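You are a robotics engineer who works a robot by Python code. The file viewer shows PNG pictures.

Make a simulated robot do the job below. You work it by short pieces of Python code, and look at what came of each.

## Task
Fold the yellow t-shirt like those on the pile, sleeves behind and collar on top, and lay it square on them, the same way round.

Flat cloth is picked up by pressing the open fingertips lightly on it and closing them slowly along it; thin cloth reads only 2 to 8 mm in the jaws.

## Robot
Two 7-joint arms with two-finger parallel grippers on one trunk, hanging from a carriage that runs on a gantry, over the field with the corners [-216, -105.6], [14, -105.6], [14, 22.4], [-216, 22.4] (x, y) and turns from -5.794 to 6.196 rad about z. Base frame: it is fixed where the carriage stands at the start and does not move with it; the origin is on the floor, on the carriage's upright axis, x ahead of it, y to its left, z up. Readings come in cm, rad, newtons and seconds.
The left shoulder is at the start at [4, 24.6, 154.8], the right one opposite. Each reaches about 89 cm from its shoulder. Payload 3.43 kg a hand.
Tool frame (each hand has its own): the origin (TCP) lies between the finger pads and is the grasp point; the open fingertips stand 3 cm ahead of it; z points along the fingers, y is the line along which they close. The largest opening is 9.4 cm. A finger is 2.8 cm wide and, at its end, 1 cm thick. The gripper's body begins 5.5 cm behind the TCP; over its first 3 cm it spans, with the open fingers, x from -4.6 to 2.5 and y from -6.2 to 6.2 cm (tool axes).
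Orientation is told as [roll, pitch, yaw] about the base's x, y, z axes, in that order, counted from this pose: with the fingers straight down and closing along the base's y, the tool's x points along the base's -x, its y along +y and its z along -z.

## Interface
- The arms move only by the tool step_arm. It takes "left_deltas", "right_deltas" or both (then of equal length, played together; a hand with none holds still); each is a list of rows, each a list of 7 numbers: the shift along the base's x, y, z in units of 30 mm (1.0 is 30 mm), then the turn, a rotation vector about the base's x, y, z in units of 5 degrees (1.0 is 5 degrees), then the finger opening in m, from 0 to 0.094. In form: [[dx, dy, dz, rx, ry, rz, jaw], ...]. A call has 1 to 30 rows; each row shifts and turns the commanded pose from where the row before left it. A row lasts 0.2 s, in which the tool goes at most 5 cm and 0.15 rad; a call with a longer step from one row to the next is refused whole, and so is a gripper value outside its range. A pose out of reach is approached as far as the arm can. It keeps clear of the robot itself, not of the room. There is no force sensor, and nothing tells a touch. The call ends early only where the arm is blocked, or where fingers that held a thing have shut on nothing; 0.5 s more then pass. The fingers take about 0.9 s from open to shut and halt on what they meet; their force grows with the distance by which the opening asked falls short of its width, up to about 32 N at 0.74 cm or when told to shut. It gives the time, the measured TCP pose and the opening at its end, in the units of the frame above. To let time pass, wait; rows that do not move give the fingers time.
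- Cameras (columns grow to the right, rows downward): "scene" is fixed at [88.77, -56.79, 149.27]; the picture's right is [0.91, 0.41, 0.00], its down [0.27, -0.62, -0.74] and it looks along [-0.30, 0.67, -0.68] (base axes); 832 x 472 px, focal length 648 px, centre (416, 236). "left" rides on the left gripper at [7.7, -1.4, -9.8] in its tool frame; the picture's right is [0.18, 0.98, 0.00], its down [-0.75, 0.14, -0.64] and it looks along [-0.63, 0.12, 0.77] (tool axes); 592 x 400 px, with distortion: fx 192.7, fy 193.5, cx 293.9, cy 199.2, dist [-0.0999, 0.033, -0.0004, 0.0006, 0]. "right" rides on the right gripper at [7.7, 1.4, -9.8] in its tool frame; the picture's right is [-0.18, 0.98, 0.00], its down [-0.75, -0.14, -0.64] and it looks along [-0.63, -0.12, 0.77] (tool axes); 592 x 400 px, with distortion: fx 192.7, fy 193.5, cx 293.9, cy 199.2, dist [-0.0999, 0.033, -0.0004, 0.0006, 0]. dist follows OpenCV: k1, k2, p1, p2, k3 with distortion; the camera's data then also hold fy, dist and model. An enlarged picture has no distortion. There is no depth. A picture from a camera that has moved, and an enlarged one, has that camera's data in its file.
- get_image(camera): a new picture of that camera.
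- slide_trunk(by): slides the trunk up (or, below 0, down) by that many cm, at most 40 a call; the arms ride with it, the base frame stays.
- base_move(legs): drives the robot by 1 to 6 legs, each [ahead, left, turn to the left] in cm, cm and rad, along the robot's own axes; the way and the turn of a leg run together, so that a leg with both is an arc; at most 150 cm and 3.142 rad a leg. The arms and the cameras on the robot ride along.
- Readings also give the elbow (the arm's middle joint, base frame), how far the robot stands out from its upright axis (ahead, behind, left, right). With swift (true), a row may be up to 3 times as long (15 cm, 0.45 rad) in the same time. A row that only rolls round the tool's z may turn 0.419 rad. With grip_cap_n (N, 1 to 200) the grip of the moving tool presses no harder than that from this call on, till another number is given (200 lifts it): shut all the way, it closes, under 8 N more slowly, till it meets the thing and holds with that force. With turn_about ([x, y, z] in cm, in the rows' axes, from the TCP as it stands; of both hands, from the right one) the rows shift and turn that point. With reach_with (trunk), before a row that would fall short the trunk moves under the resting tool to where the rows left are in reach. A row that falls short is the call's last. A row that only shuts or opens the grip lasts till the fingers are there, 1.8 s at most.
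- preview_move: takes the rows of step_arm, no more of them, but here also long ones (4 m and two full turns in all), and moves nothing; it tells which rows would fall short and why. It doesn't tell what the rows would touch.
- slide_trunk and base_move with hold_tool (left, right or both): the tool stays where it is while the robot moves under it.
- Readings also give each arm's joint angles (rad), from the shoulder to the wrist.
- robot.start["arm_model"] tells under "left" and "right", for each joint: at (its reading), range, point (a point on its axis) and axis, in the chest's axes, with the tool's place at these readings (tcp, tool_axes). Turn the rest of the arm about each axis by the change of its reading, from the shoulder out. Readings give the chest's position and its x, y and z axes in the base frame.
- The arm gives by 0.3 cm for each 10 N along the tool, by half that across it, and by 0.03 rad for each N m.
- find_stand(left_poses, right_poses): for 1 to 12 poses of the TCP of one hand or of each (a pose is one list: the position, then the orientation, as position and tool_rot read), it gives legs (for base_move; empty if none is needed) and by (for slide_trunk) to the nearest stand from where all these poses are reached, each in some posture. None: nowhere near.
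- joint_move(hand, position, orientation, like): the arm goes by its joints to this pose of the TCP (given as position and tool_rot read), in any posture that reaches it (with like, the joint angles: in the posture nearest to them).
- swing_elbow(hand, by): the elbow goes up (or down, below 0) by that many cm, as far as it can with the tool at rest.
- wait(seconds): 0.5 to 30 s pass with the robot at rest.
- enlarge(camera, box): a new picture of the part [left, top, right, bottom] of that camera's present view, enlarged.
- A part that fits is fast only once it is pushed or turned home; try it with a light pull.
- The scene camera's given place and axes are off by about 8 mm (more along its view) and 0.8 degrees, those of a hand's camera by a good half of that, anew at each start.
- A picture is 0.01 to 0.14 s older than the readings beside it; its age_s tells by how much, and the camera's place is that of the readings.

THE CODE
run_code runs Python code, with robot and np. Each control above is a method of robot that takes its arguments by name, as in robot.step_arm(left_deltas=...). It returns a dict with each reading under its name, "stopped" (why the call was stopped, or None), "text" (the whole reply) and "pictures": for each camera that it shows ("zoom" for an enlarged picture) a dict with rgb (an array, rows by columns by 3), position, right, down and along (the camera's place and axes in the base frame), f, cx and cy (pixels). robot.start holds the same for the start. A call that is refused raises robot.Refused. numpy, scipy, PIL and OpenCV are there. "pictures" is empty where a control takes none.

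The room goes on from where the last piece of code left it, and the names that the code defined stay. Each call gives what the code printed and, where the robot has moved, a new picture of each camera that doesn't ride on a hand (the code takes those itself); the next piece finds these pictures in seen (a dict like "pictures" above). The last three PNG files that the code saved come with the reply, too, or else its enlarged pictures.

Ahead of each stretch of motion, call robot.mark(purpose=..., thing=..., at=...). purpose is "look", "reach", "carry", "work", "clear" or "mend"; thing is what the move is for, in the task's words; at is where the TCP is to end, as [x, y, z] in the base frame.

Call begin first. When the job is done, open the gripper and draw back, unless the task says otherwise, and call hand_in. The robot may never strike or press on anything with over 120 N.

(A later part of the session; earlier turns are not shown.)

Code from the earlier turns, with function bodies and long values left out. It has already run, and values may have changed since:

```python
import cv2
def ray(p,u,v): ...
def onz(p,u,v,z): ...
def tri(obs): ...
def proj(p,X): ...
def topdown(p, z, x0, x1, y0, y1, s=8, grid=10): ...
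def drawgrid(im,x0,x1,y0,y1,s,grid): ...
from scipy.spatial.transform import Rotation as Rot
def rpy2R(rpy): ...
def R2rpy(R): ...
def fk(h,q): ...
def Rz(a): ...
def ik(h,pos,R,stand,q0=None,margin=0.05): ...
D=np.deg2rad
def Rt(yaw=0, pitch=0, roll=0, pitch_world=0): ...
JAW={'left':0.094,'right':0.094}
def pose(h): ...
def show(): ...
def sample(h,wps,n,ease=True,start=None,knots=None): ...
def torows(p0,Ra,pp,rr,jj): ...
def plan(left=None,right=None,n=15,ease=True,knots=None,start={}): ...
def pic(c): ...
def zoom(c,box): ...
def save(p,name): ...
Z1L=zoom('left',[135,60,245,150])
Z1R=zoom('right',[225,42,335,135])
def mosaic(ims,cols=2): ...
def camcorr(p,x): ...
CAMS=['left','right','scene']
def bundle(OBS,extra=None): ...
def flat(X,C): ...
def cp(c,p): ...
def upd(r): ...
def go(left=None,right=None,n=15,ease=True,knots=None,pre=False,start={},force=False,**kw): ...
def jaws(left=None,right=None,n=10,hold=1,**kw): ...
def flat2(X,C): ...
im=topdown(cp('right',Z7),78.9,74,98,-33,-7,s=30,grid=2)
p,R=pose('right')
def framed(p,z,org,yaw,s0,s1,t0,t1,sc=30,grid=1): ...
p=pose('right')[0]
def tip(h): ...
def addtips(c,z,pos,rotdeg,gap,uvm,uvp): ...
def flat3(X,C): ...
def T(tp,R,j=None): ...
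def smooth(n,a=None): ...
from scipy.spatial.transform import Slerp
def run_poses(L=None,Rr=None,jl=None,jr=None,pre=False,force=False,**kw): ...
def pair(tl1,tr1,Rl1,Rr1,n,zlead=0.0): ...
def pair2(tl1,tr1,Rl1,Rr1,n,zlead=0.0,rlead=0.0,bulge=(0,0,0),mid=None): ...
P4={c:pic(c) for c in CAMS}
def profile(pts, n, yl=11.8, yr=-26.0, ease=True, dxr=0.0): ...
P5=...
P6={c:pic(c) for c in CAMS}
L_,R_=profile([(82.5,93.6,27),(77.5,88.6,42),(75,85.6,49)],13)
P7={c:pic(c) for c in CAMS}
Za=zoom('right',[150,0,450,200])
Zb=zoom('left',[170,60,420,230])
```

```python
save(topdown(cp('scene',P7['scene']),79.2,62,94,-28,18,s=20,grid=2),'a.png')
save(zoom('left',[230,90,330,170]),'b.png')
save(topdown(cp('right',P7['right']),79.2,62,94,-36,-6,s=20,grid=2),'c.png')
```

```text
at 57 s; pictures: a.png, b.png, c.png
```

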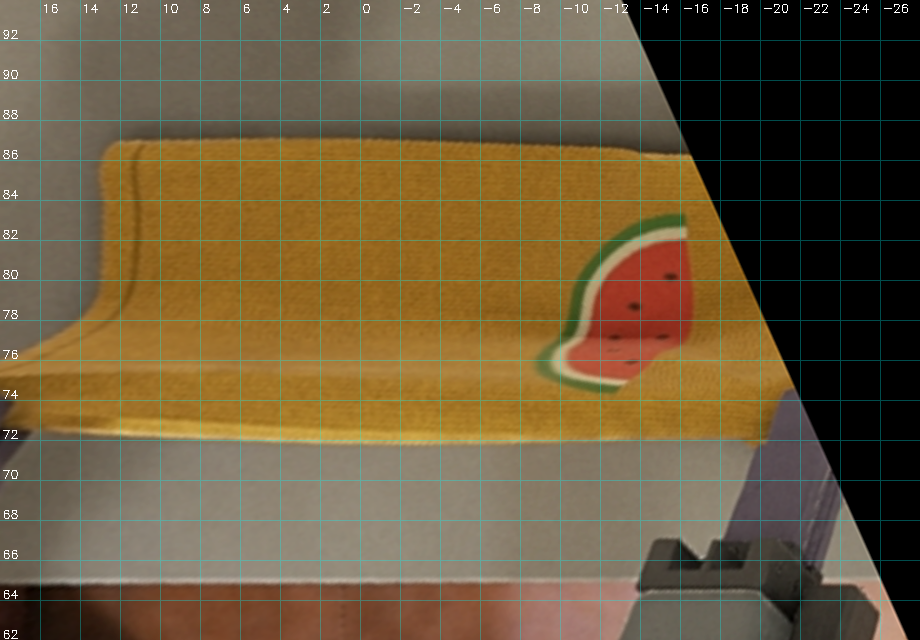

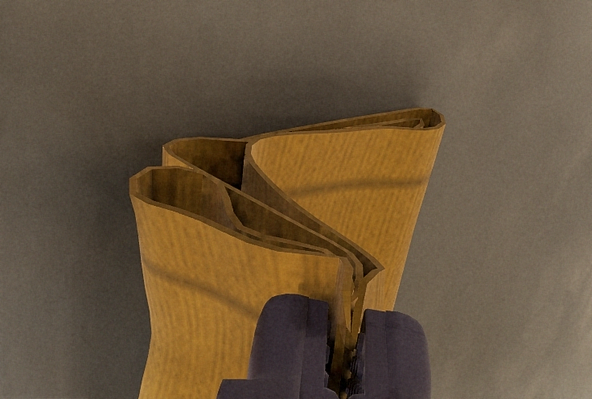

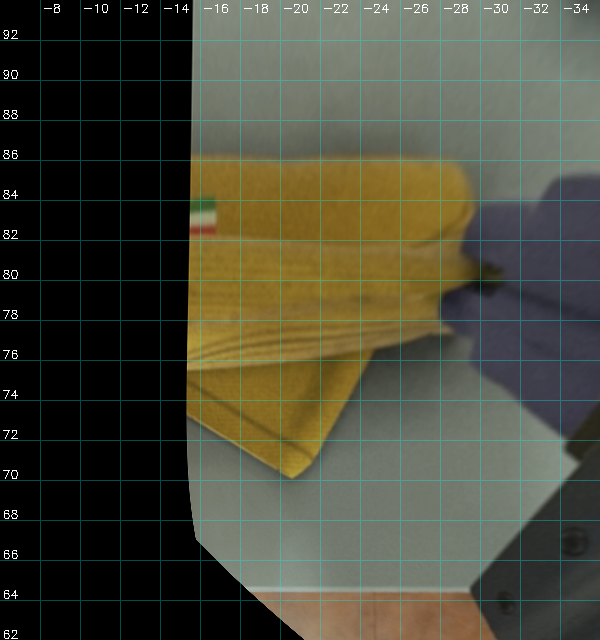

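```python
L_,R_=profile([(74,83.4,55),(70.3,80.0,64)],8)
robot.mark(purpose='work',thing='yellow t-shirt',at=list(R_[-1][0]))
run_poses(L_,R_);show()
P8={c:pic(c) for c in CAMS}
save(topdown(cp('scene',P8['scene']),79.2,62,94,-28,18,s=20,grid=2),'a.png')
save(zoom('left',[220,80,380,200]),'b.png');save(zoom('right',[170,40,420,210]),'c.png')
```

```text
left [67.59, 11.83, 81.32] [ 64.1   0.4 -90. ] gap 0.44 q [0.077, 0.379, -0.77, 1.363, 0.515, -0.312, -1.031] elbow [22.4, 27.2, 104.7]
right [67.62, -26.0, 81.28] [ 64.    0.1 -90. ] gap 0.41 q [-0.108, -0.061, -0.133, 1.386, 0.147, -0.161, 1.538] elbow [17.1, -30.1, 102.8]
t 59.0 base [13.33, -7.88, -0.001] chest [13.7, -7.95, 136.76]
at 59 s; pictures: scene, a.png, b.png, c.png
```

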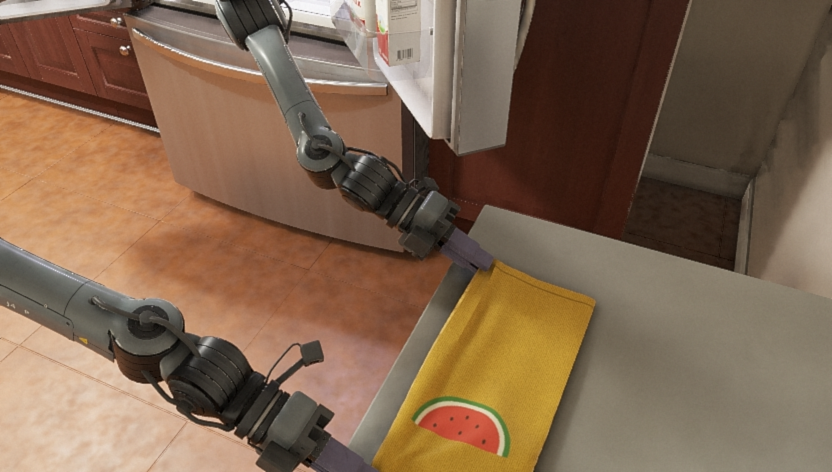

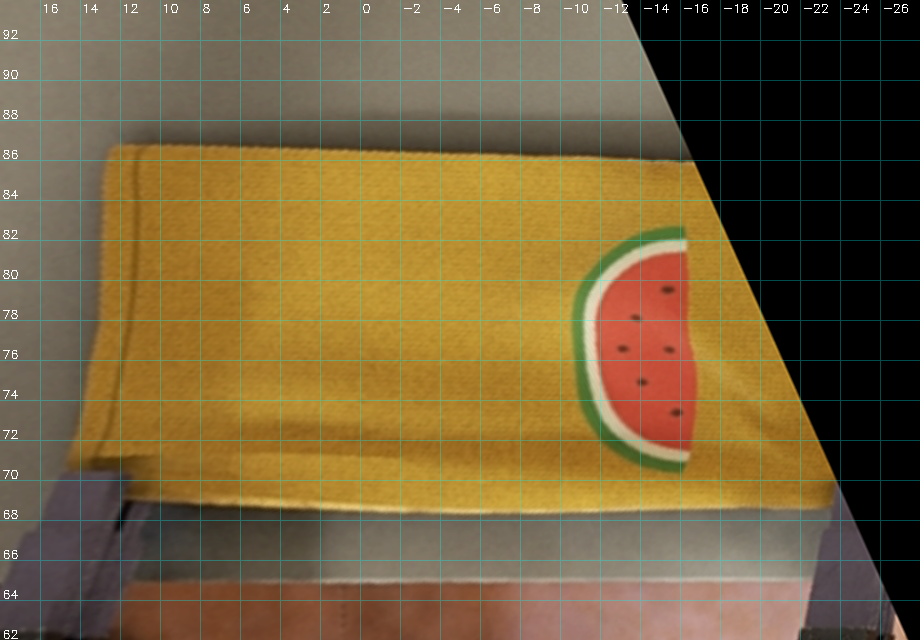

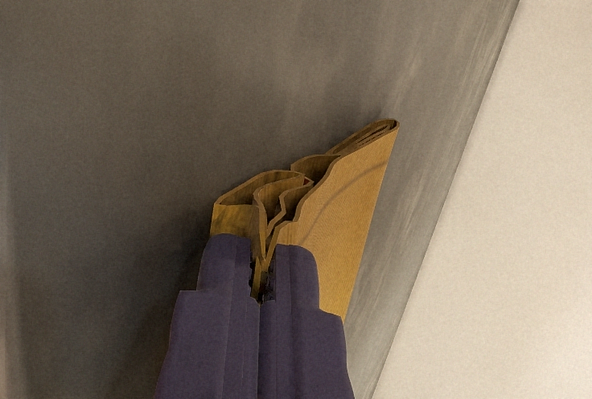

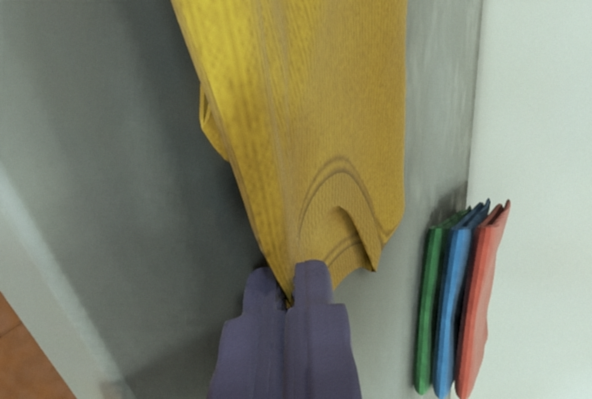

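```python
def release_rows(h,back,gap=0.016,up=0.55):
    p,R=pose(h);back=np.array(back,float)
    W=[(p+[0,0,up*0.5],R),(p+[0,0,up],R),(p+[0,0,up],R),(p+[0,0,up],R)]
    J=[gap*0.8,gap,gap,gap]
    for d,dz in ((0.8,0),(2.0,0.05),(3.4,0.3),(4.8,1.2),(5.8,2.6),(6.3,4.0)):
        W.append((p+[0,0,up+dz]+d*back,R));J.append(gap if d<3 else gap*1.5)
    return W,J
L_,jl=release_rows('left',(-1,0,0));R_,jr=release_rows('right',(-1,0,0))
robot.mark(purpose='clear',thing='yellow t-shirt',at=list(R_[-1][0]))
run_poses(L_,R_,jl,jr);show()
P9={c:pic(c) for c in CAMS}
save(topdown(cp('scene',P9['scene']),79.2,62,94,-28,18,s=20,grid=2),'a.png')
save(zoom('left',[220,30,420,180]),'b.png');save(zoom('right',[200,0,460,190]),'c.png')
```

```text
left [61.32, 11.82, 85.81] [ 64.2  -0.1 -89.9] gap 2.44 q [-0.089, 0.496, -0.778, 1.684, 0.625, -0.41, -1.115] elbow [17.2, 30.8, 105.8]
right [61.32, -26.02, 85.89] [ 63.9   0.2 -90. ] gap 2.41 q [-0.328, -0.042, -0.168, 1.712, 0.176, -0.265, 1.506] elbow [9.7, -30.6, 103.8]
t 62.0 base [13.33, -7.88, -0.001] chest [13.69, -7.95, 136.77]
at 62 s; pictures: scene, a.png, b.png, c.png
```

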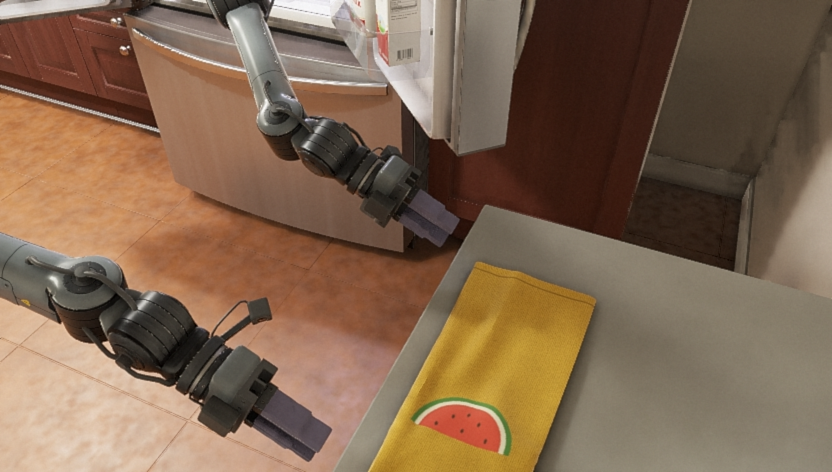

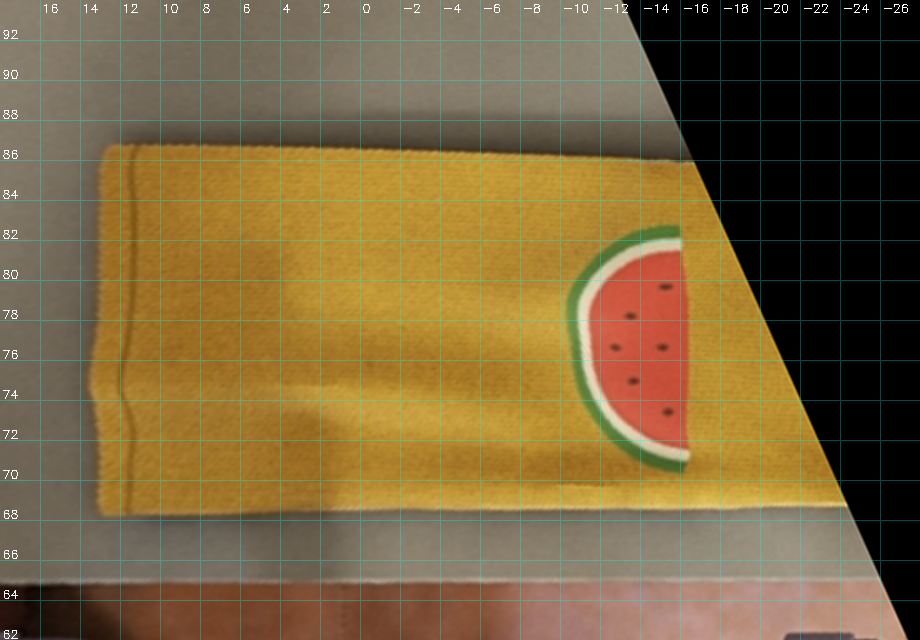

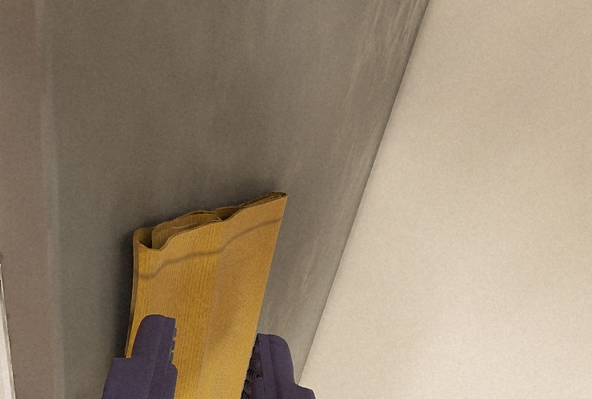

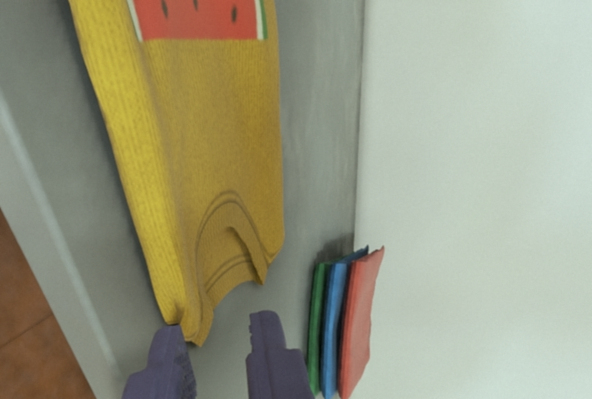

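```python
Z11=zoom('left',[250,95,340,155]);Z12=zoom('right',[320,100,410,215]);Z13=zoom('right',[255,70,345,180])
save(mosaic([Z11,Z13,Z12]),'a.png')
PC=np.array([104,-46.]);
save(mosaic([framed(cp('right',Z1R),83.4,PC,-14.5,-15,15,-13,13,sc=20,grid=2),framed(cp('left',Z1L),83.4,PC,-14.5,-15,15,-13,13,sc=20,grid=2)]),'b.png')
save(mosaic([framed(cp('right',P4['right']),83.4,PC,-14.5,-15,15,-13,13,sc=20,grid=2),framed(cp('right',P5['right']),83.4,PC,-14.5,-15,15,-13,13,sc=20,grid=2)]),'c.png')
```

```text
at 62 s; pictures: a.png, b.png, c.png
```

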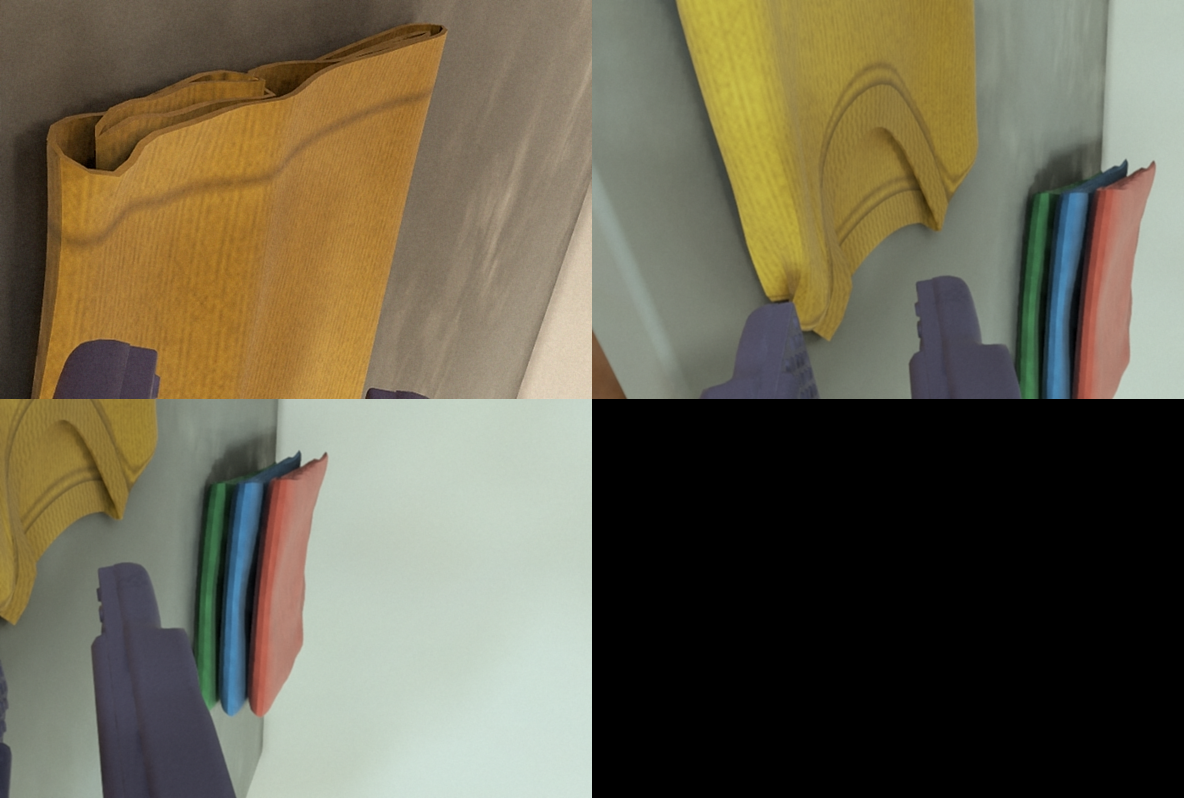

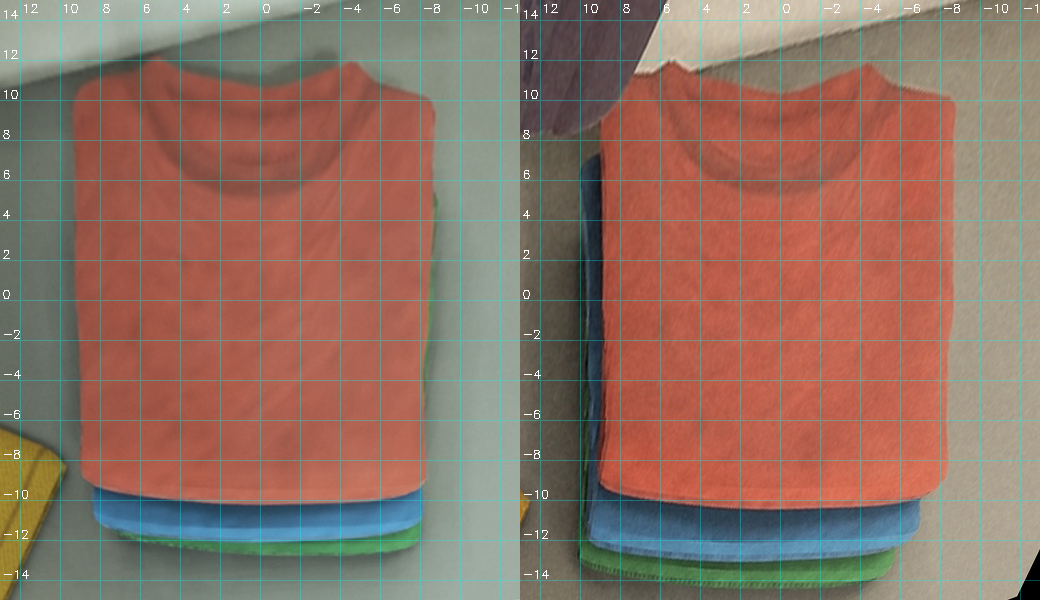

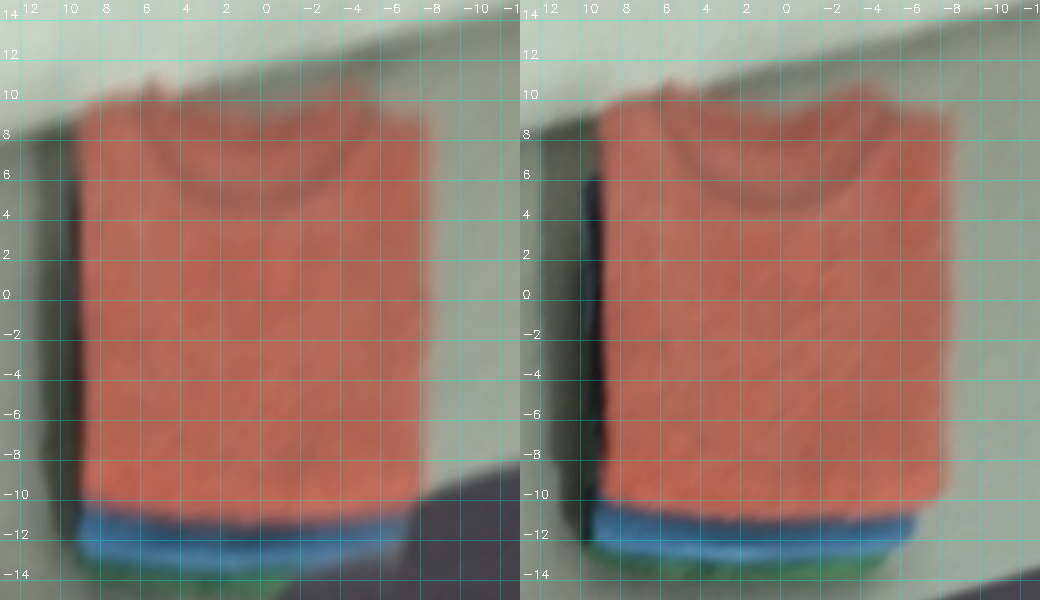

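```python
def segd(a,b,c,d):
    u=np.linspace(0,1,25)[:,None];A=a+(b-a)*u;B=c+(d-c)*u
    return np.linalg.norm(A[:,None]-B[None],axis=-1).min()
def clear(pl,pr,tl,tr):
    SL=[(pl[3],pl[4]),(pl[4],pl[5]),(pl[5],tl)];SR=[(pr[3],pr[4]),(pr[4],pr[5]),(pr[5],tr)]
    return min(segd(*a,*b) for i,a in enumerate(SL) for j,b in enumerate(SR) if (i,j)!=(2,2))
res=[]
for th in (0,-8,-15):
  for yb in (-8,-2,4):
    for cz in (114,120,126,132):
      for tl_,tr_ in ((8,25),(12,30)):
        st=(13.7,yb,D(th),cz)
        wl=T((83,-8.1,78.4),Rt(-179.9,pitch_world=tl_));wr=T((71,-8.1,78.8),Rt(0,tr_))
        ql,el,pl=ik('left',wl[0],wl[1],st,q0=np.array([1,-0.2,0,0.5,-0.3,-1.3,-2.3]));qr,er,pr=ik('right',wr[0],wr[1],st,q0=np.array([.5,0,-0.4,1.2,0,-1.3,0.3]))
        if el<0.1 and er<0.1: res.append((round(clear(pl,pr,wl[0],wr[0]),1),th,yb,cz,tl_,tr_,ql.round(2).tolist(),qr.round(2).tolist()))
for r in sorted(res,reverse=True)[:25]: print(r)
```

```text
(np.float64(12.9), -15, 4, 126, 12, 30, [0.97, -0.2, -0.36, 0.4, -0.18, -1.21, -2.33], [0.37, -0.05, -0.65, 1.39, 0.06, -1.23, 0.35])
(np.float64(12.6), -15, 4, 120, 12, 30, [0.92, -0.16, -0.32, 0.69, -0.3, -1.43, -2.25], [0.4, -0.06, -0.63, 1.52, 0.03, -1.39, 0.36])
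(np.float64(12.6), -15, -2, 132, 12, 30, [0.86, -0.1, -0.35, 0.45, -0.19, -1.12, -2.37], [0.43, -0.13, -0.81, 1.13, 0.12, -1.07, 0.46])
(np.float64(12.3), -8, 4, 114, 12, 30, [1.1, -0.31, -0.33, 0.49, -0.31, -1.42, -2.26], [0.39, 0.01, -0.52, 1.73, 0.03, -1.58, 0.37])
(np.float64(12.1), -15, 4, 120, 8, 25, [1.0, -0.19, -0.26, 0.54, -0.29, -1.42, -2.28], [0.43, -0.11, -0.57, 1.46, -0.0, -1.47, 0.33])
(np.float64(12.1), -15, 4, 114, 12, 30, [0.93, -0.17, -0.26, 0.83, -0.36, -1.59, -2.23], [0.44, -0.09, -0.59, 1.61, 0.01, -1.54, 0.35])
(np.float64(12.0), -8, -2, 126, 12, 30, [0.98, -0.22, -0.37, 0.39, -0.21, -1.19, -2.39], [0.38, -0.01, -0.73, 1.43, 0.18, -1.28, 0.43])
(np.float64(12.0), -15, -2, 126, 12, 30, [0.79, -0.06, -0.31, 0.77, -0.32, -1.35, -2.29], [0.42, -0.12, -0.79, 1.3, 0.15, -1.23, 0.4])
(np.float64(12.0), -15, -2, 120, 12, 30, [0.8, -0.06, -0.23, 0.92, -0.49, -1.52, -2.17], [0.46, -0.11, -0.77, 1.44, 0.11, -1.39, 0.43])
(np.float64(11.9), -8, -8, 132, 12, 30, [0.92, -0.15, -0.35, 0.35, -0.19, -1.06, -2.47], [0.45, -0.1, -0.89, 1.14, 0.16, -1.11, 0.61])
(np.float64(11.8), -15, 4, 114, 8, 25, [0.99, -0.19, -0.2, 0.71, -0.36, -1.59, -2.25], [0.47, -0.14, -0.54, 1.56, -0.01, -1.61, 0.32])
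(np.float64(11.5), -8, -2, 120, 12, 30, [0.92, -0.19, -0.33, 0.68, -0.34, -1.41, -2.29], [0.41, -0.0, -0.72, 1.56, 0.13, -1.43, 0.46])
(np.float64(11.5), -15, -2, 126, 8, 25, [0.86, -0.09, -0.25, 0.64, -0.33, -1.36, -2.31], [0.46, -0.15, -0.73, 1.25, 0.02, -1.31, 0.48])
(np.float64(11.5), -15, -8, 132, 12, 30, [0.71, 0.02, -0.28, 0.74, -0.31, -1.23, -2.35], [0.56, -0.17, -1.02, 1.0, -0.05, -1.06, 0.84])
(np.float64(11.2), -15, -2, 114, 12, 30, [0.82, -0.1, -0.14, 1.03, -0.53, -1.68, -2.18], [0.5, -0.13, -0.74, 1.54, 0.07, -1.53, 0.45])
(np.float64(11.1), -8, -2, 120, 8, 25, [1.01, -0.22, -0.28, 0.52, -0.33, -1.4, -2.34], [0.43, -0.06, -0.64, 1.51, 0.08, -1.51, 0.43])
(np.float64(11.1), -8, -2, 114, 12, 30, [0.93, -0.2, -0.26, 0.82, -0.41, -1.57, -2.27], [0.46, -0.02, -0.68, 1.65, 0.08, -1.58, 0.47])
(np.float64(11.1), -15, -8, 132, 8, 25, [0.79, -0.0, -0.24, 0.61, -0.33, -1.24, -2.38], [0.58, -0.22, -0.93, 0.93, -0.14, -1.11, 0.84])
(np.float64(11.0), -8, -8, 126, 12, 30, [0.82, -0.09, -0.33, 0.71, -0.37, -1.31, -2.33], [0.44, -0.1, -0.86, 1.31, 0.26, -1.27, 0.48])
(np.float64(11.0), -15, -2, 120, 8, 25, [0.84, -0.09, -0.18, 0.83, -0.41, -1.55, -2.28], [0.49, -0.16, -0.7, 1.38, -0.04, -1.46, 0.5])
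(np.float64(10.7), -8, -2, 114, 8, 25, [1.0, -0.22, -0.21, 0.69, -0.41, -1.58, -2.3], [0.48, -0.09, -0.61, 1.6, 0.05, -1.65, 0.44])
(np.float64(10.7), -15, -8, 126, 12, 30, [0.68, 0.02, -0.21, 0.95, -0.41, -1.42, -2.31], [0.51, -0.18, -0.92, 1.19, 0.1, -1.23, 0.6])
(np.float64(10.5), -8, -8, 126, 8, 25, [0.9, -0.12, -0.27, 0.56, -0.36, -1.32, -2.38], [0.47, -0.13, -0.78, 1.27, 0.11, -1.34, 0.55])
(np.float64(10.5), -15, -8, 120, 12, 30, [0.7, -0.0, -0.11, 1.07, -0.58, -1.58, -2.2], [0.55, -0.17, -0.89, 1.33, -0.02, -1.38, 0.69])
(np.float64(10.3), 0, -8, 120, 12, 30, [0.98, -0.24, -0.35, 0.56, -0.36, -1.34, -2.37], [0.44, 0.05, -0.79, 1.58, 0.22, -1.48, 0.57])
at 62 s; pictures: none, as the robot has not moved
```

```python
robot.mark(purpose='reach',thing='yellow t-shirt middle',at=list(pose('left')[0]))
upd(robot.slide_trunk(by=-23,hold_tool='both'));show()
def Rx(a): return Rot.from_euler('x',D(a)).as_matrix()
def seq(h,wps,ns):
    # piecewise path through waypoints (pos,R) with ns rows each; returns list of poses
    p0,Ra=pose(h);out=[]
    for (w,n) in zip(wps,ns):
        sl=Slerp([0,1],Rot.from_matrix([Ra,w[1]]))
        for u in np.arange(1,n+1)/n: out.append((p0+(np.array(w[0])-p0)*u,sl(u).as_matrix()))
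        p0,Ra=np.array(w[0]),w[1]
    return out
YF=-8.1
for tl_,tr_,roll in ((8,14,30),(10,16,35),(12,18,40)):
    RL=Rt(-179.9,pitch_world=tl_);RR=Rt(0,tr_)
    Lw=[T((73,3,87),Rt(-135,pitch_world=36)),T((83,YF,82),RL),T((83,YF,78.4),RL),T((83,YF,79.3),Rx(-roll)@RL),T((83,YF,79.3),Rx(-roll)@RL),T((83,YF,79.3),Rx(-roll)@RL)]
    Rw=[T((66,-25,87),Rt(-45,pitch_world=42)),T((68,-24,86),Rt(0,24)),T((68,-24,86),Rt(0,24)),T((68,-24,86),Rt(0,24)),T((71,YF,83),RR),T((71,YF,78.6),RR)]
    ns=[6,6,2,5,6,2]
    print(tl_,tr_,roll);run_poses(seq('left',Lw,ns),seq('right',Rw,ns),pre=True)
```

```text
left [61.33, 11.83, 85.93] [ 64.2  -0.1 -89.9] gap 2.44 q [-0.021, 0.581, -0.675, 2.318, 0.787, -0.986, -1.482] elbow [19.5, 33.7, 84.3]
right [61.34, -25.96, 85.98] [ 64.    0.2 -90. ] gap 2.41 q [-0.279, -0.127, -0.274, 2.32, 0.463, -0.876, 1.131] elbow [11.4, -27.4, 80.7]
t 66.0 base [13.33, -7.88, -0.001] chest [13.69, -7.95, 113.76]
8 14 30
left_deltas max step 2.75 0.154
right_deltas max step 2.75 0.145
every row is in reach
10 16 35
left_deltas max step 2.74 0.154
right_deltas max step 2.75 0.145
every row is in reach
12 18 40
left_deltas max step 2.73 0.154
right_deltas max step 2.75 0.145
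every row is in reach
at 66 s; pictures: scene
```

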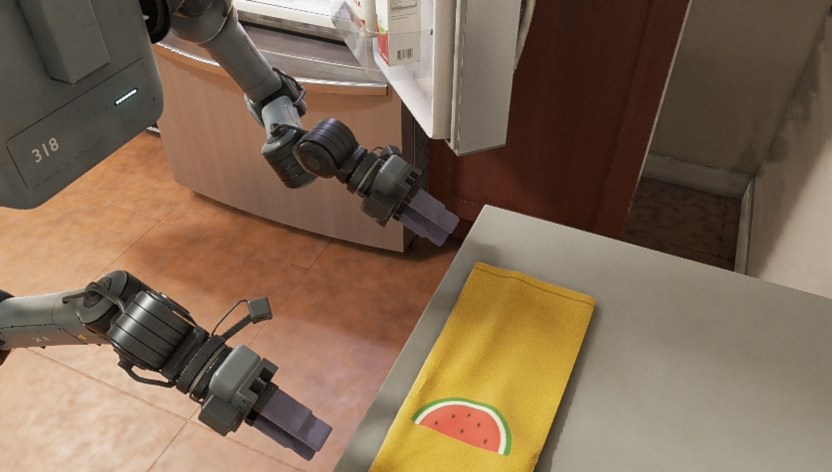

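```python
HALF=6.0;TL,TR=8,16
def packet(c,psi,phi,half=None,tl=None,tr=None,dl=0,dr=0):
    # c: point midway between the fingertips; psi: direction of the collar; phi: lean of the fingers toward it
    half=HALF if half is None else half;tl=TL if tl is None else tl;tr=TR if tr is None else tr
    G=Rz(D(psi+90))@Rx(-phi)
    RL=G@Rt(-179.99,pitch_world=tl);RR=G@Rt(0,tr)
    c=np.array(c,float)
    return T(c+G@[half,0,dl],RL),T(c+G@[-half,0,dr],RR)
def pkseq(keys): 
    o=[packet(k[:3],k[3],k[4]) for k in keys];return [a for a,b in o],[b for a,b in o]
RL=Rt(-179.9,pitch_world=TL);RR=Rt(0,TR)
Lw=[T((73,3,87),Rt(-135,pitch_world=36)),T((83,YF,82),RL),T((83,YF,78.4),RL),T((83,YF,79.3),Rx(-30)@RL),T((83,YF,79.3),Rx(-30)@RL),T((83,YF,79.3),Rx(-30)@RL)]
Rw=[T((66,-25,87),Rt(-45,pitch_world=42)),T((68,-24,86),Rt(0,24)),T((68,-24,86),Rt(0,24)),T((68,-24,86),Rt(0,24)),T((71,YF,83),RR),T((71,YF,78.6),RR)]
ns=[3,3,1,3,3,1]
a,b=pkseq([(78,-8.1,84,-85,12),(80,-8.1,92,-65,30),(82,-8.1,100,-42,50),(86,-8.1,106,-15,72)])
a[0]=T(a[0][0]+3*a[0][1][:,2],Rz(D(5))@Rx(-30)@RL)
run_poses(seq('left',Lw+a,ns+[3,4,4,4]),seq('right',Rw+b,ns+[3,4,4,4]),pre=True)
ua=np.array([np.cos(D(-15)),np.sin(D(-15)),0]);ub=np.array([-ua[1],ua[0],0]);PC3=np.array([104,-46,0.])+0.4*ub
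for th in (0,-4,-8):
  for yb in (-38,-42,-46):
    best=None
    for s_ in np.arange(-2,8,0.5):
        l,r=packet(PC3+s_*ua+[0,0,104],-15,85)
        st=(14,yb,D(th),110)
        ql,el,pl=ik('left',l[0],l[1],st,q0=np.array([1.3,-0.2,0,0.4,0,0,-1.5]));qr,er,pr=ik('right',r[0],r[1],st,q0=np.array([1.3,-0.2,0,0.4,0,0,-1.5]))
        if el<0.15 and er<0.15: best=(s_,ql.round(2).tolist(),qr.round(2).tolist())
        else: break
    print(th,yb,best)
```

```text
left_deltas max step 5.5 0.307
right_deltas max step 5.5 0.291
left hand would fall short: row 29 (row 29: the arm would meet the other arm; short by 1.3 cm and 0.14 rad; another posture of the arm reaches the last pose; with reach_with the robot looks for a place from which the rows are in reach)
right hand would fall short: row 20, 21, 22, 23, 24, 25, 26, 27, 28, 29 (row 20: the arm would meet the robot's body; short by 2.0 cm and 0.122 rad; another posture of the arm reaches the last pose; with reach_with the robot looks for a place from which the rows are in reach)
0 -38 (np.float64(0.0), [1.42, -0.3, -0.74, 0.18, 0.18, -0.25, -0.9], [0.96, -0.18, -0.09, 1.04, 0.2, -0.51, -1.66])
0 -42 (np.float64(1.5), [1.49, -0.2, -1.39, 0.18, 0.01, -0.26, -0.21], [1.04, -0.23, -0.1, 0.88, 0.26, -0.43, -1.66])
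0 -46 (np.float64(2.5), [1.44, -0.18, -0.78, 0.18, 0.07, -0.18, -0.83], [1.14, -0.29, -0.1, 0.69, 0.31, -0.34, -1.66])
-4 -38 (np.float64(1.5), [1.35, -0.29, -0.13, 0.29, 0.26, -0.18, -1.54], [1.08, -0.23, -0.1, 0.8, 0.18, -0.4, -1.63])
-4 -42 (np.float64(3.0), [1.42, -0.2, -0.41, 0.18, 0.17, -0.17, -1.22], [1.21, -0.29, -0.09, 0.55, 0.22, -0.28, -1.61])
-4 -46 (np.float64(3.5), [1.28, -0.17, -0.06, 0.44, 0.13, -0.24, -1.59], [1.45, -0.25, -1.12, 0.18, 0.11, -0.31, -0.47])
-8 -38 (np.float64(3.5), [1.44, -0.15, -0.86, 0.18, 0.15, -0.27, -0.76], [1.48, -0.2, -1.25, 0.18, 0.02, -0.21, -0.32])
-8 -42 (np.float64(2.5), [1.15, -0.16, -0.07, 0.68, 0.21, -0.35, -1.64], [1.41, -0.34, -0.37, 0.18, 0.2, -0.17, -1.24])
-8 -46 (np.float64(1.5), [1.05, -0.1, -0.05, 0.88, 0.15, -0.45, -1.64], [1.44, -0.34, -1.04, 0.18, 0.13, -0.31, -0.56])
at 66 s; pictures: scene
```

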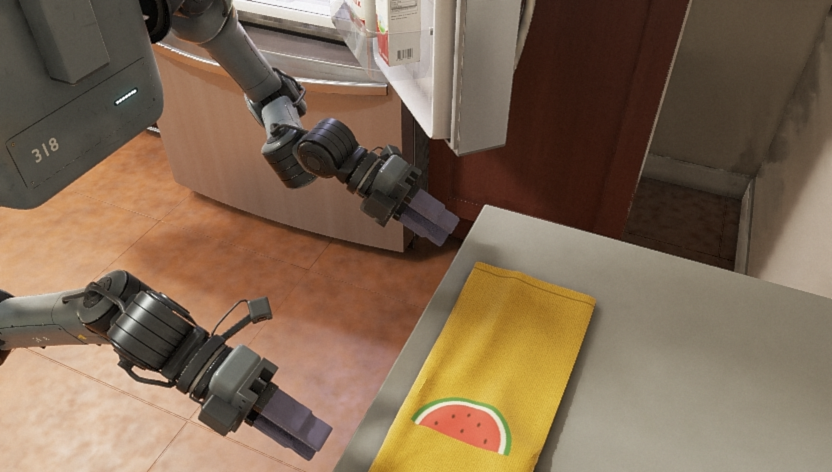

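```python
def pk2(keys):
    return [packet(k[:3],k[3],k[4])[0] for k in keys],[packet(k[:3],k[3],k[5])[1] for k in keys]
for keys in [[(78,-9,84,-78,30,0),(81,-9,92,-55,30,8),(84,-9,100,-32,45,40),(88,-9,106,-15,72,72)],
             [(78,-9,84,-75,30,0),(81,-10,91,-45,30,15),(85,-10,98,-22,45,45),(90,-10,106,-15,72,72)],
             [(77,-10,86,-80,30,0),(79,-12,94,-55,35,15),(84,-11,100,-28,48,45),(90,-10,106,-15,72,72)]]:
    a,b=pk2(keys)
    run_poses(seq('left',Lw+a,ns+[3,4,4,4]),seq('right',Rw+b,ns+[3,4,4,4]),pre=True)
```

```text
left_deltas max step 5.5 0.307
right_deltas max step 5.5 0.291
right hand would fall short: row 18, 19, 20, 21, 22, 23, 24, 25, 26, 27, 28, 29 (row 18: the arm would meet the robot's body; short by 1.8 cm and 0.087 rad; another posture of the arm reaches the last pose; with reach_with the robot looks for a place from which the rows are in reach)
left_deltas max step 5.5 0.307
right_deltas max step 5.5 0.291
right hand would fall short: row 17, 18, 19, 20, 21, 22, 23, 24, 25, 26, 27, 28 (row 17: the arm would meet the robot's body; short by 0.4 cm and 0.017 rad; another posture of the arm reaches the last pose; with reach_with the robot looks for a place from which the rows are in reach)
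left_deltas max step 5.5 0.307
right_deltas max step 5.5 0.291
right hand would fall short: row 17, 18, 19, 20, 21, 22, 23, 24, 25, 26, 27, 28, 29 (row 17: the arm would meet the robot's body; short by 0.4 cm and 0.017 rad; another posture of the arm reaches the last pose; with reach_with the robot looks for a place from which the rows are in reach)
at 66 s; pictures: scene
```

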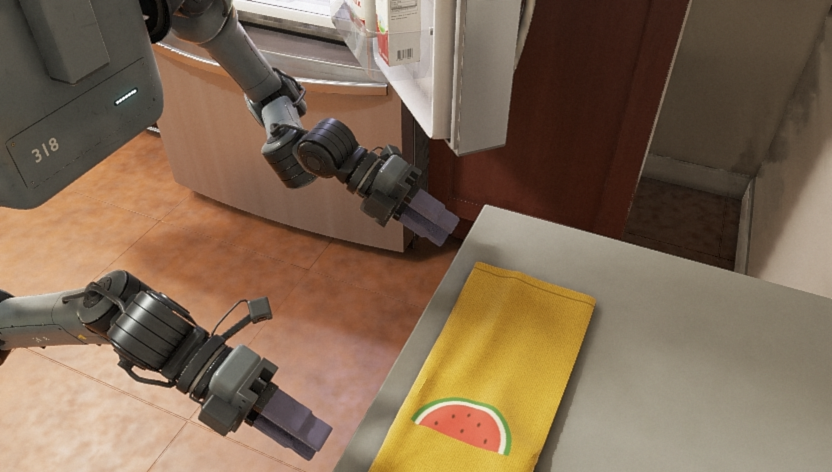

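```python
for keys in [[(77,-9,80,-72,30,0),(78,-9,81,-50,30,12),(80,-9,82,-30,45,40),(84,-9,84,-15,62,62)],
             [(76,-9,80,-72,25,0),(76,-9,81,-50,25,15),(79,-9,82,-28,40,40),(84,-9,84,-15,62,62)]]:
    a,b=pk2(keys)
    run_poses(seq('left',Lw+a,ns+[3,4,4,4]),seq('right',Rw+b,ns+[3,4,4,4]),pre=True)
```

```text
left_deltas max step 5.5 0.307
right_deltas max step 5.5 0.291
right hand would fall short: row 19, 20, 21 (row 19: the arm would meet the robot's body; short by 0.9 cm and 0.14 rad; another posture of the arm reaches the last pose; with reach_with the robot looks for a place from which the rows are in reach)
left_deltas max step 5.5 0.307
right_deltas max step 5.5 0.291
right hand would fall short: row 18, 19, 20, 21, 22 (row 18: the arm would meet the robot's body; short by 0.3 cm and 0.052 rad; another posture of the arm reaches the last pose; with reach_with the robot looks for a place from which the rows are in reach)
at 66 s; pictures: scene
```

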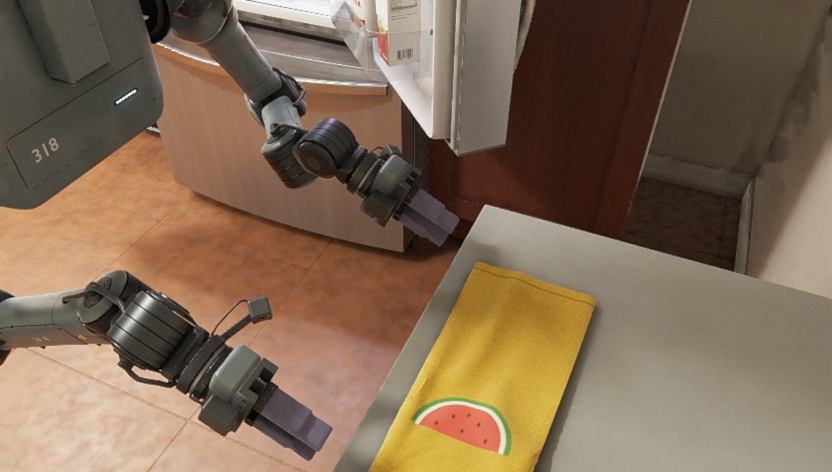

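```python
for keys in [[(77,-11,80,-70,25,-5),(78,-13,81,-45,25,5),(80,-13,82,-22,40,35),(85,-12,84,-15,62,62)],
             [(77,-10,80,-70,20,-8),(78,-11,80,-42,15,0),(80,-11,81,-18,32,30),(85,-11,84,-15,62,62)],
             [(77,-12,80,-70,25,0),(78,-15,81,-45,25,12),(80,-15,82,-22,42,40),(85,-13,84,-15,62,62)]]:
    a,b=pk2(keys)
    run_poses(seq('left',Lw+a,ns+[3,4,4,4]),seq('right',Rw+b,ns+[3,4,4,4]),pre=True)
```

```text
left_deltas max step 5.5 0.307
right_deltas max step 5.5 0.291
right hand would fall short: row 16, 17, 18, 19, 20, 21, 22, 23, 24 (row 16: the arm would meet the robot's body; short by 0.5 cm and 0.035 rad; another posture of the arm reaches the last pose; with reach_with the robot looks for a place from which the rows are in reach)
left_deltas max step 5.5 0.307
right_deltas max step 5.5 0.291
right hand would fall short: row 16, 17, 18, 19, 20, 21, 22, 23, 24 (row 16: the arm would meet the robot's body; short by 1.0 cm and 0.07 rad; another posture of the arm reaches the last pose; with reach_with the robot looks for a place from which the rows are in reach)
left_deltas max step 5.5 0.307
right_deltas max step 5.5 0.291
right hand would fall short: row 17, 18, 19, 20, 21, 22, 23, 24 (row 17: the arm would meet the robot's body; short by 0.9 cm and 0.052 rad; another posture of the arm reaches the last pose; with reach_with the robot looks for a place from which the rows are in reach)
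at 66 s; pictures: scene
```

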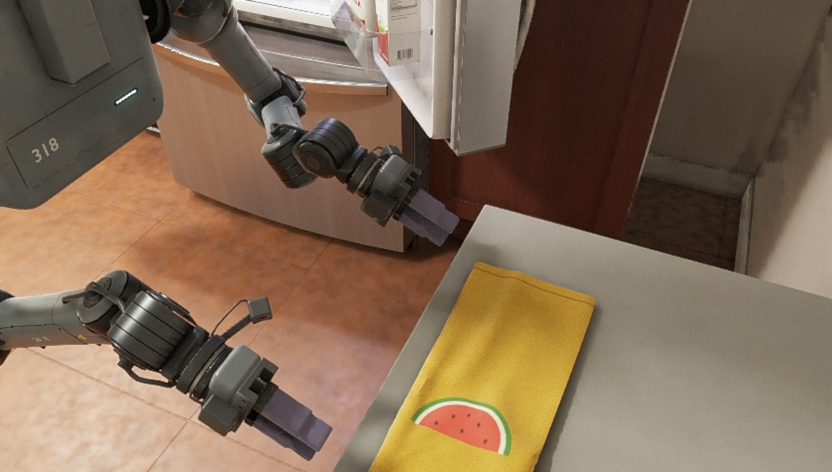

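```python
def okp(L,Rr):
    a={}
    for h,W in (('left',L),('right',Rr)):
        p0,Ra=pose(h);a[h+'_deltas']=torows(p0,Ra,[w[0] for w in W],[w[1] for w in W],np.full(len(W),JAW[h]))
    t=robot.preview_move(**a)['text']
    return 'OK' if 'every row' in t else ' | '.join(l.split(' would')[0]+' '+l[l.find('(')+1:l.find('; short')] for l in t.split('\n'))
for f1,f2,f3 in ((10,25,45),(15,32,50),(20,35,45)):
  for dy,dx in ((0,0),(-4,0),(-4,3),(-8,2)):
    keys=[(77+dx*.3,-8+dy*.5,79.5,-72,30,f1),(78+dx*.7,-8+dy,80,-50,max(30,f2),f2),(80+dx,-8+dy,81,-30,f3,f3),(85+dx,-8+dy*.7,84,-15,62,62)]
    a,b=pk2(keys)
    print(f1,f2,f3,dy,dx,okp(seq('left',Lw+a,ns+[3,4,4,4]),seq('right',Rw+b,ns+[3,4,4,4])))
```

```text
10 25 45 0 0 OK
10 25 45 -4 0 OK
10 25 45 -4 3 OK
10 25 45 -8 2 OK
15 32 50 0 0 OK
15 32 50 -4 0 OK
15 32 50 -4 3 OK
15 32 50 -8 2 OK
20 35 45 0 0 OK
20 35 45 -4 0 OK
20 35 45 -4 3 OK
20 35 45 -8 2 OK
at 66 s; pictures: scene
```

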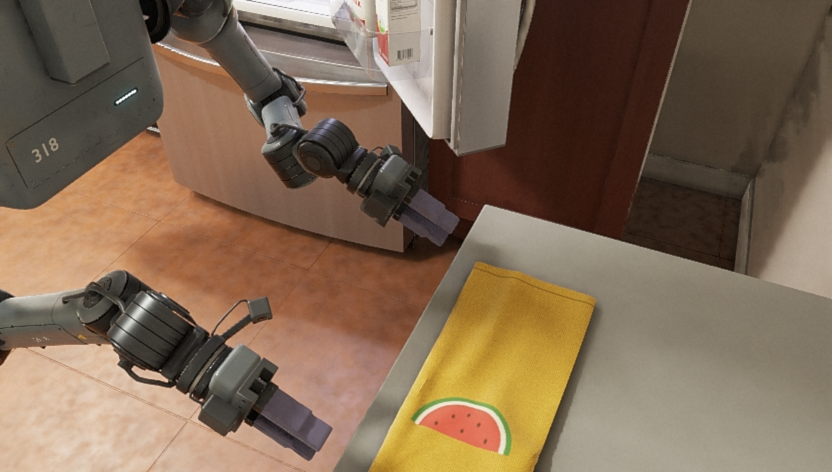

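```python
RL=Rt(-179.9,pitch_world=TL);RR=Rt(0,TR)
robot.mark(purpose='reach',thing='yellow t-shirt middle',at=list(T((83,YF,78.7),RL)[0]))
go(left=[T((73,3,87),Rt(-135,pitch_world=36),0.04),T((83,YF,82),RL,0.06)],right=[T((66,-25,87),Rt(-45,pitch_world=42),0.035),T((68,-24,86.5),Rt(0,24),0.05)],n=18,knots=[0.5,1]);show()
P10={c:pic(c) for c in CAMS}
save(mosaic([P10['left'],P10['right']]),'a.png')
im=topdown(cp('left',P10['left']),79.0,64,92,-24,8,s=24,grid=2)
p,R=pose('left')
for sx in(-1.4,1.4):
  for sy in (-4,-3,0,3,4):
    q=p+R@[sx,sy,3];cv2.circle(im,(int((8-q[1])*24),int((92-q[0])*24)),3,(255,0,0),-1)
save(im,'b.png')
save(topdown(cp('right',P10['right']),79.0,64,92,-38,-6,s=24,grid=2),'c.png')
```

```text
Traceback (most recent call last):
  File "code51", line 4, in <module>
    go(left=[T((73,3,87),Rt(-135,pitch_world=36),0.04),T((83,YF,82),RL,0.06)],right=[T((66,-25,87),Rt(-45,pitch_world=42),0.035),T((68,-24,86.5),Rt(0,24),0.05)],n=18,knots=[0.5,1]);show()
    ~~^^^^^^^^^^^^^^^^^^^^^^^^^^^^^^^^^^^^^^^^^^^^^^^^^^^^^^^^^^^^^^^^^^^^^^^^^^^^^^^^^^^^^^^^^^^^^^^^^^^^^^^^^^^^^^^^^^^^^^^^^^^^^^^^^^^^^^^^^^^^^^^^^^^^^^^^^^^^^^^^^^^^^^^^^^^^^^
  File "code15", line 14, in go
    if 'every row is in reach' not in t and not force: raise RuntimeError(t)
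                                                       ^^^^^^^^^^^^^^^^^^^^^
RuntimeError: right hand would fall short: row 17 (row 17: the arm would meet the robot's body; short by 0.2 cm and 0.052 rad; another posture of the arm reaches the last pose; with reach_with the robot looks for a place from which the rows are in reach)
at 66 s; pictures: scene
```

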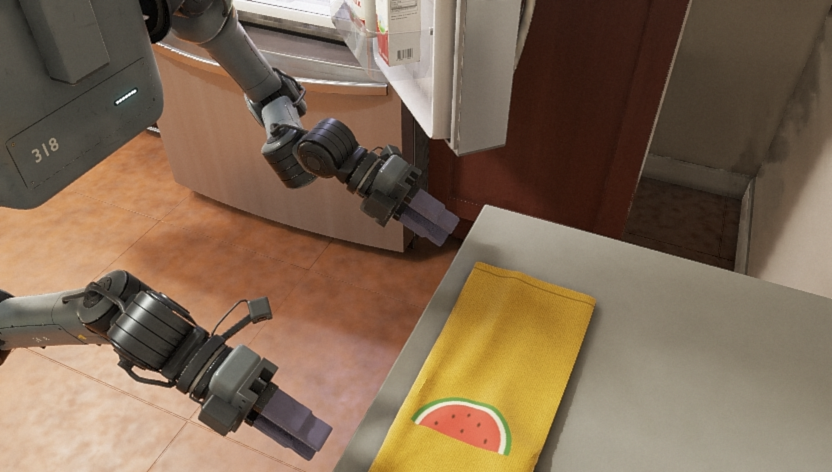

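```python
robot.mark(purpose='reach',thing='yellow t-shirt middle',at=list(T((83,YF,78.7),RL)[0]))
go(left=[T((73,3,87),Rt(-135,pitch_world=36),0.04),T((83,YF,82),RL,0.06)],right=[T((67,-25,86),Rt(-45,pitch_world=46),0.035),T((70,-24,85),Rt(0,32),0.05)],n=18,knots=[0.5,1]);show()
P10={c:pic(c) for c in CAMS}
save(mosaic([P10['left'],P10['right']]),'a.png')
im=topdown(cp('left',P10['left']),79.0,64,92,-24,8,s=24,grid=2)
p,R=pose('left')
for sx in(-1.4,1.4):
  for sy in (-4,-3,0,3,4):
    q=p+R@[sx,sy,3];cv2.circle(im,(int((8-q[1])*24),int((92-q[0])*24)),3,(255,0,0),-1)
save(im,'b.png')
save(topdown(cp('right',P10['right']),79.0,64,92,-38,-6,s=24,grid=2),'c.png')
```

```text
left [82.53, -8.11, 84.88] [-1.000e-01  8.200e+00  1.799e+02] gap 5.94 q [1.037, -0.291, -0.209, 0.705, -0.251, -1.634, -2.534] elbow [47.0, 6.3, 99.9]
right [68.38, -24.01, 87.45] [  0.  -32.3  -0.1] gap 4.91 q [0.377, 0.209, -0.483, 2.0, 0.52, -1.763, 0.003] elbow [32.6, -38.2, 83.6]
t 70.6 base [13.33, -7.88, -0.001] chest [13.69, -7.95, 113.71]
at 71 s; pictures: scene, a.png, b.png, c.png
```

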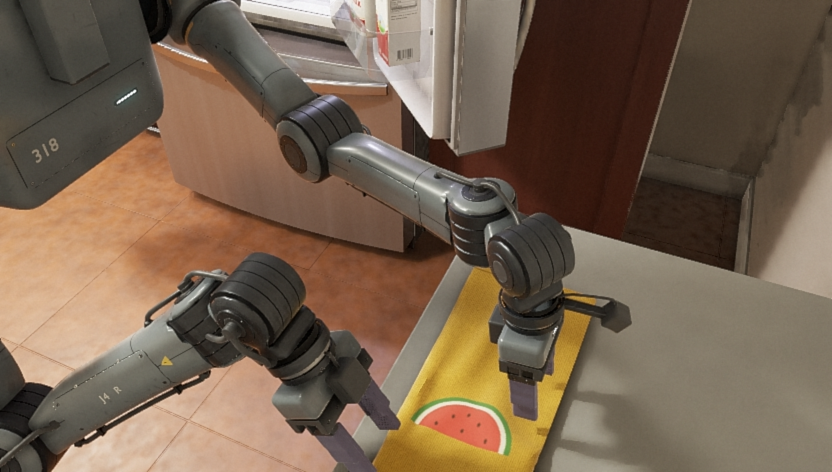

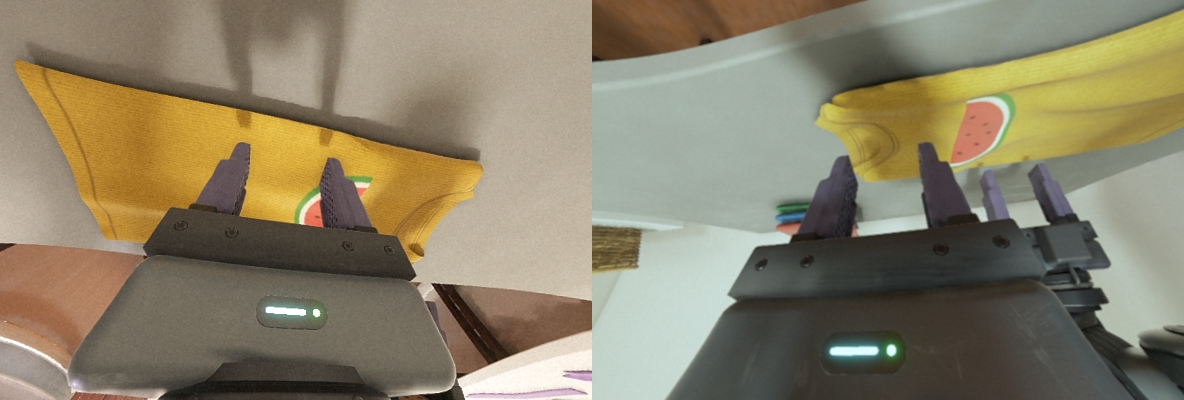

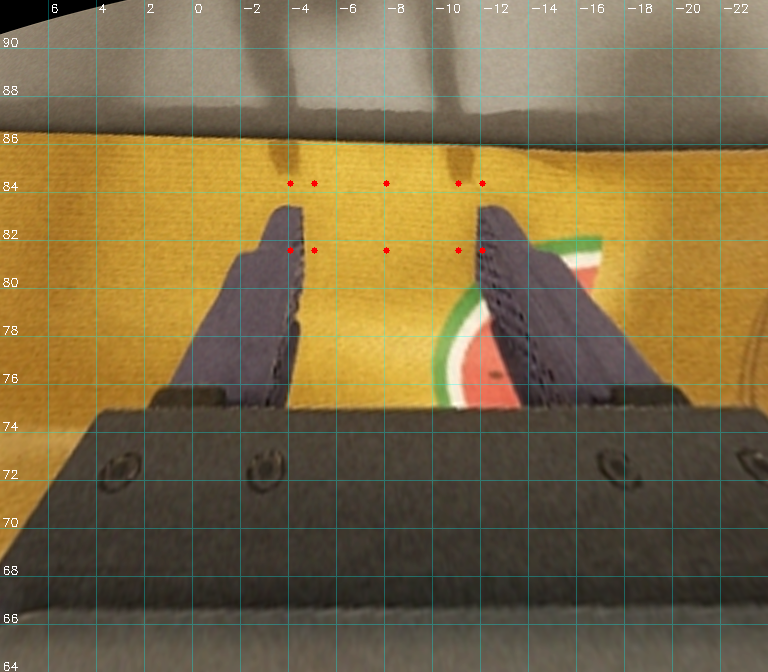

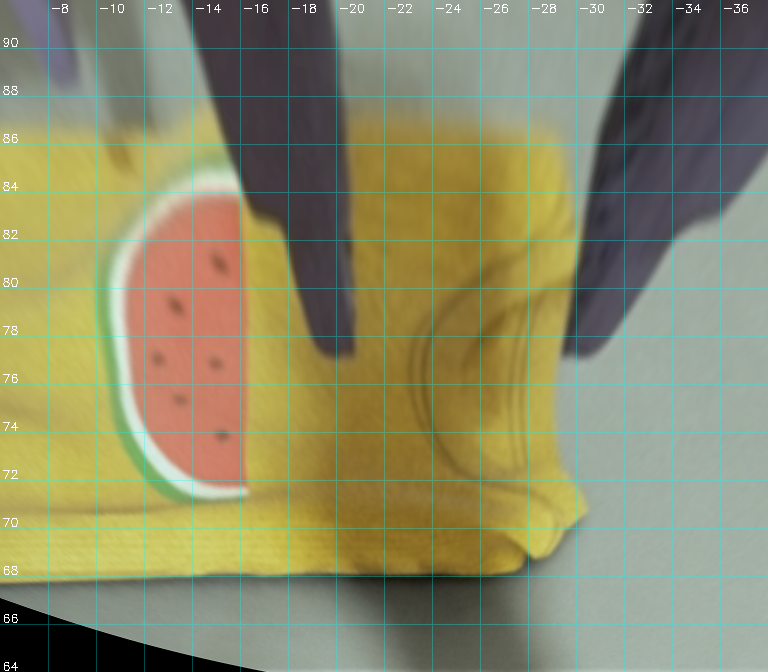

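```python
print(onz(cp('left',P10['left']),15,61,78.5).round(1),onz(cp('left',P10['left']),482,166,79.2).round(1))
YF=-7.9
robot.mark(purpose='reach',thing='yellow t-shirt middle',at=list(T((83,YF,78.7),RL)[0]))
go(left=[T((83.0,YF,78.5),RL,0.06)],n=5);show();print(tip('left'))
save(zoom('left',[170,60,420,230]),'a.png');save(zoom('scene',[400,330,620,472]),'b.png')
```

```text
[86.3 13.2 78.5] [ 85.7 -28.3  79.2]
left [82.6, -7.91, 81.58] [  0.    8.2 179.9] gap 5.94 q [1.021, -0.281, -0.232, 0.644, -0.253, -1.553, -2.529] elbow [46.9, 6.6, 99.4]
right [68.4, -24.03, 87.45] [  0.  -32.3  -0.1] gap 4.91 q [0.377, 0.209, -0.483, 2.0, 0.522, -1.763, 0.003] elbow [32.6, -38.2, 83.6]
t 71.8 base [13.33, -7.88, -0.001] chest [13.7, -7.95, 113.72]
[83.02753885 -7.91068092 78.61062127]
at 72 s; pictures: scene, a.png, b.png
```

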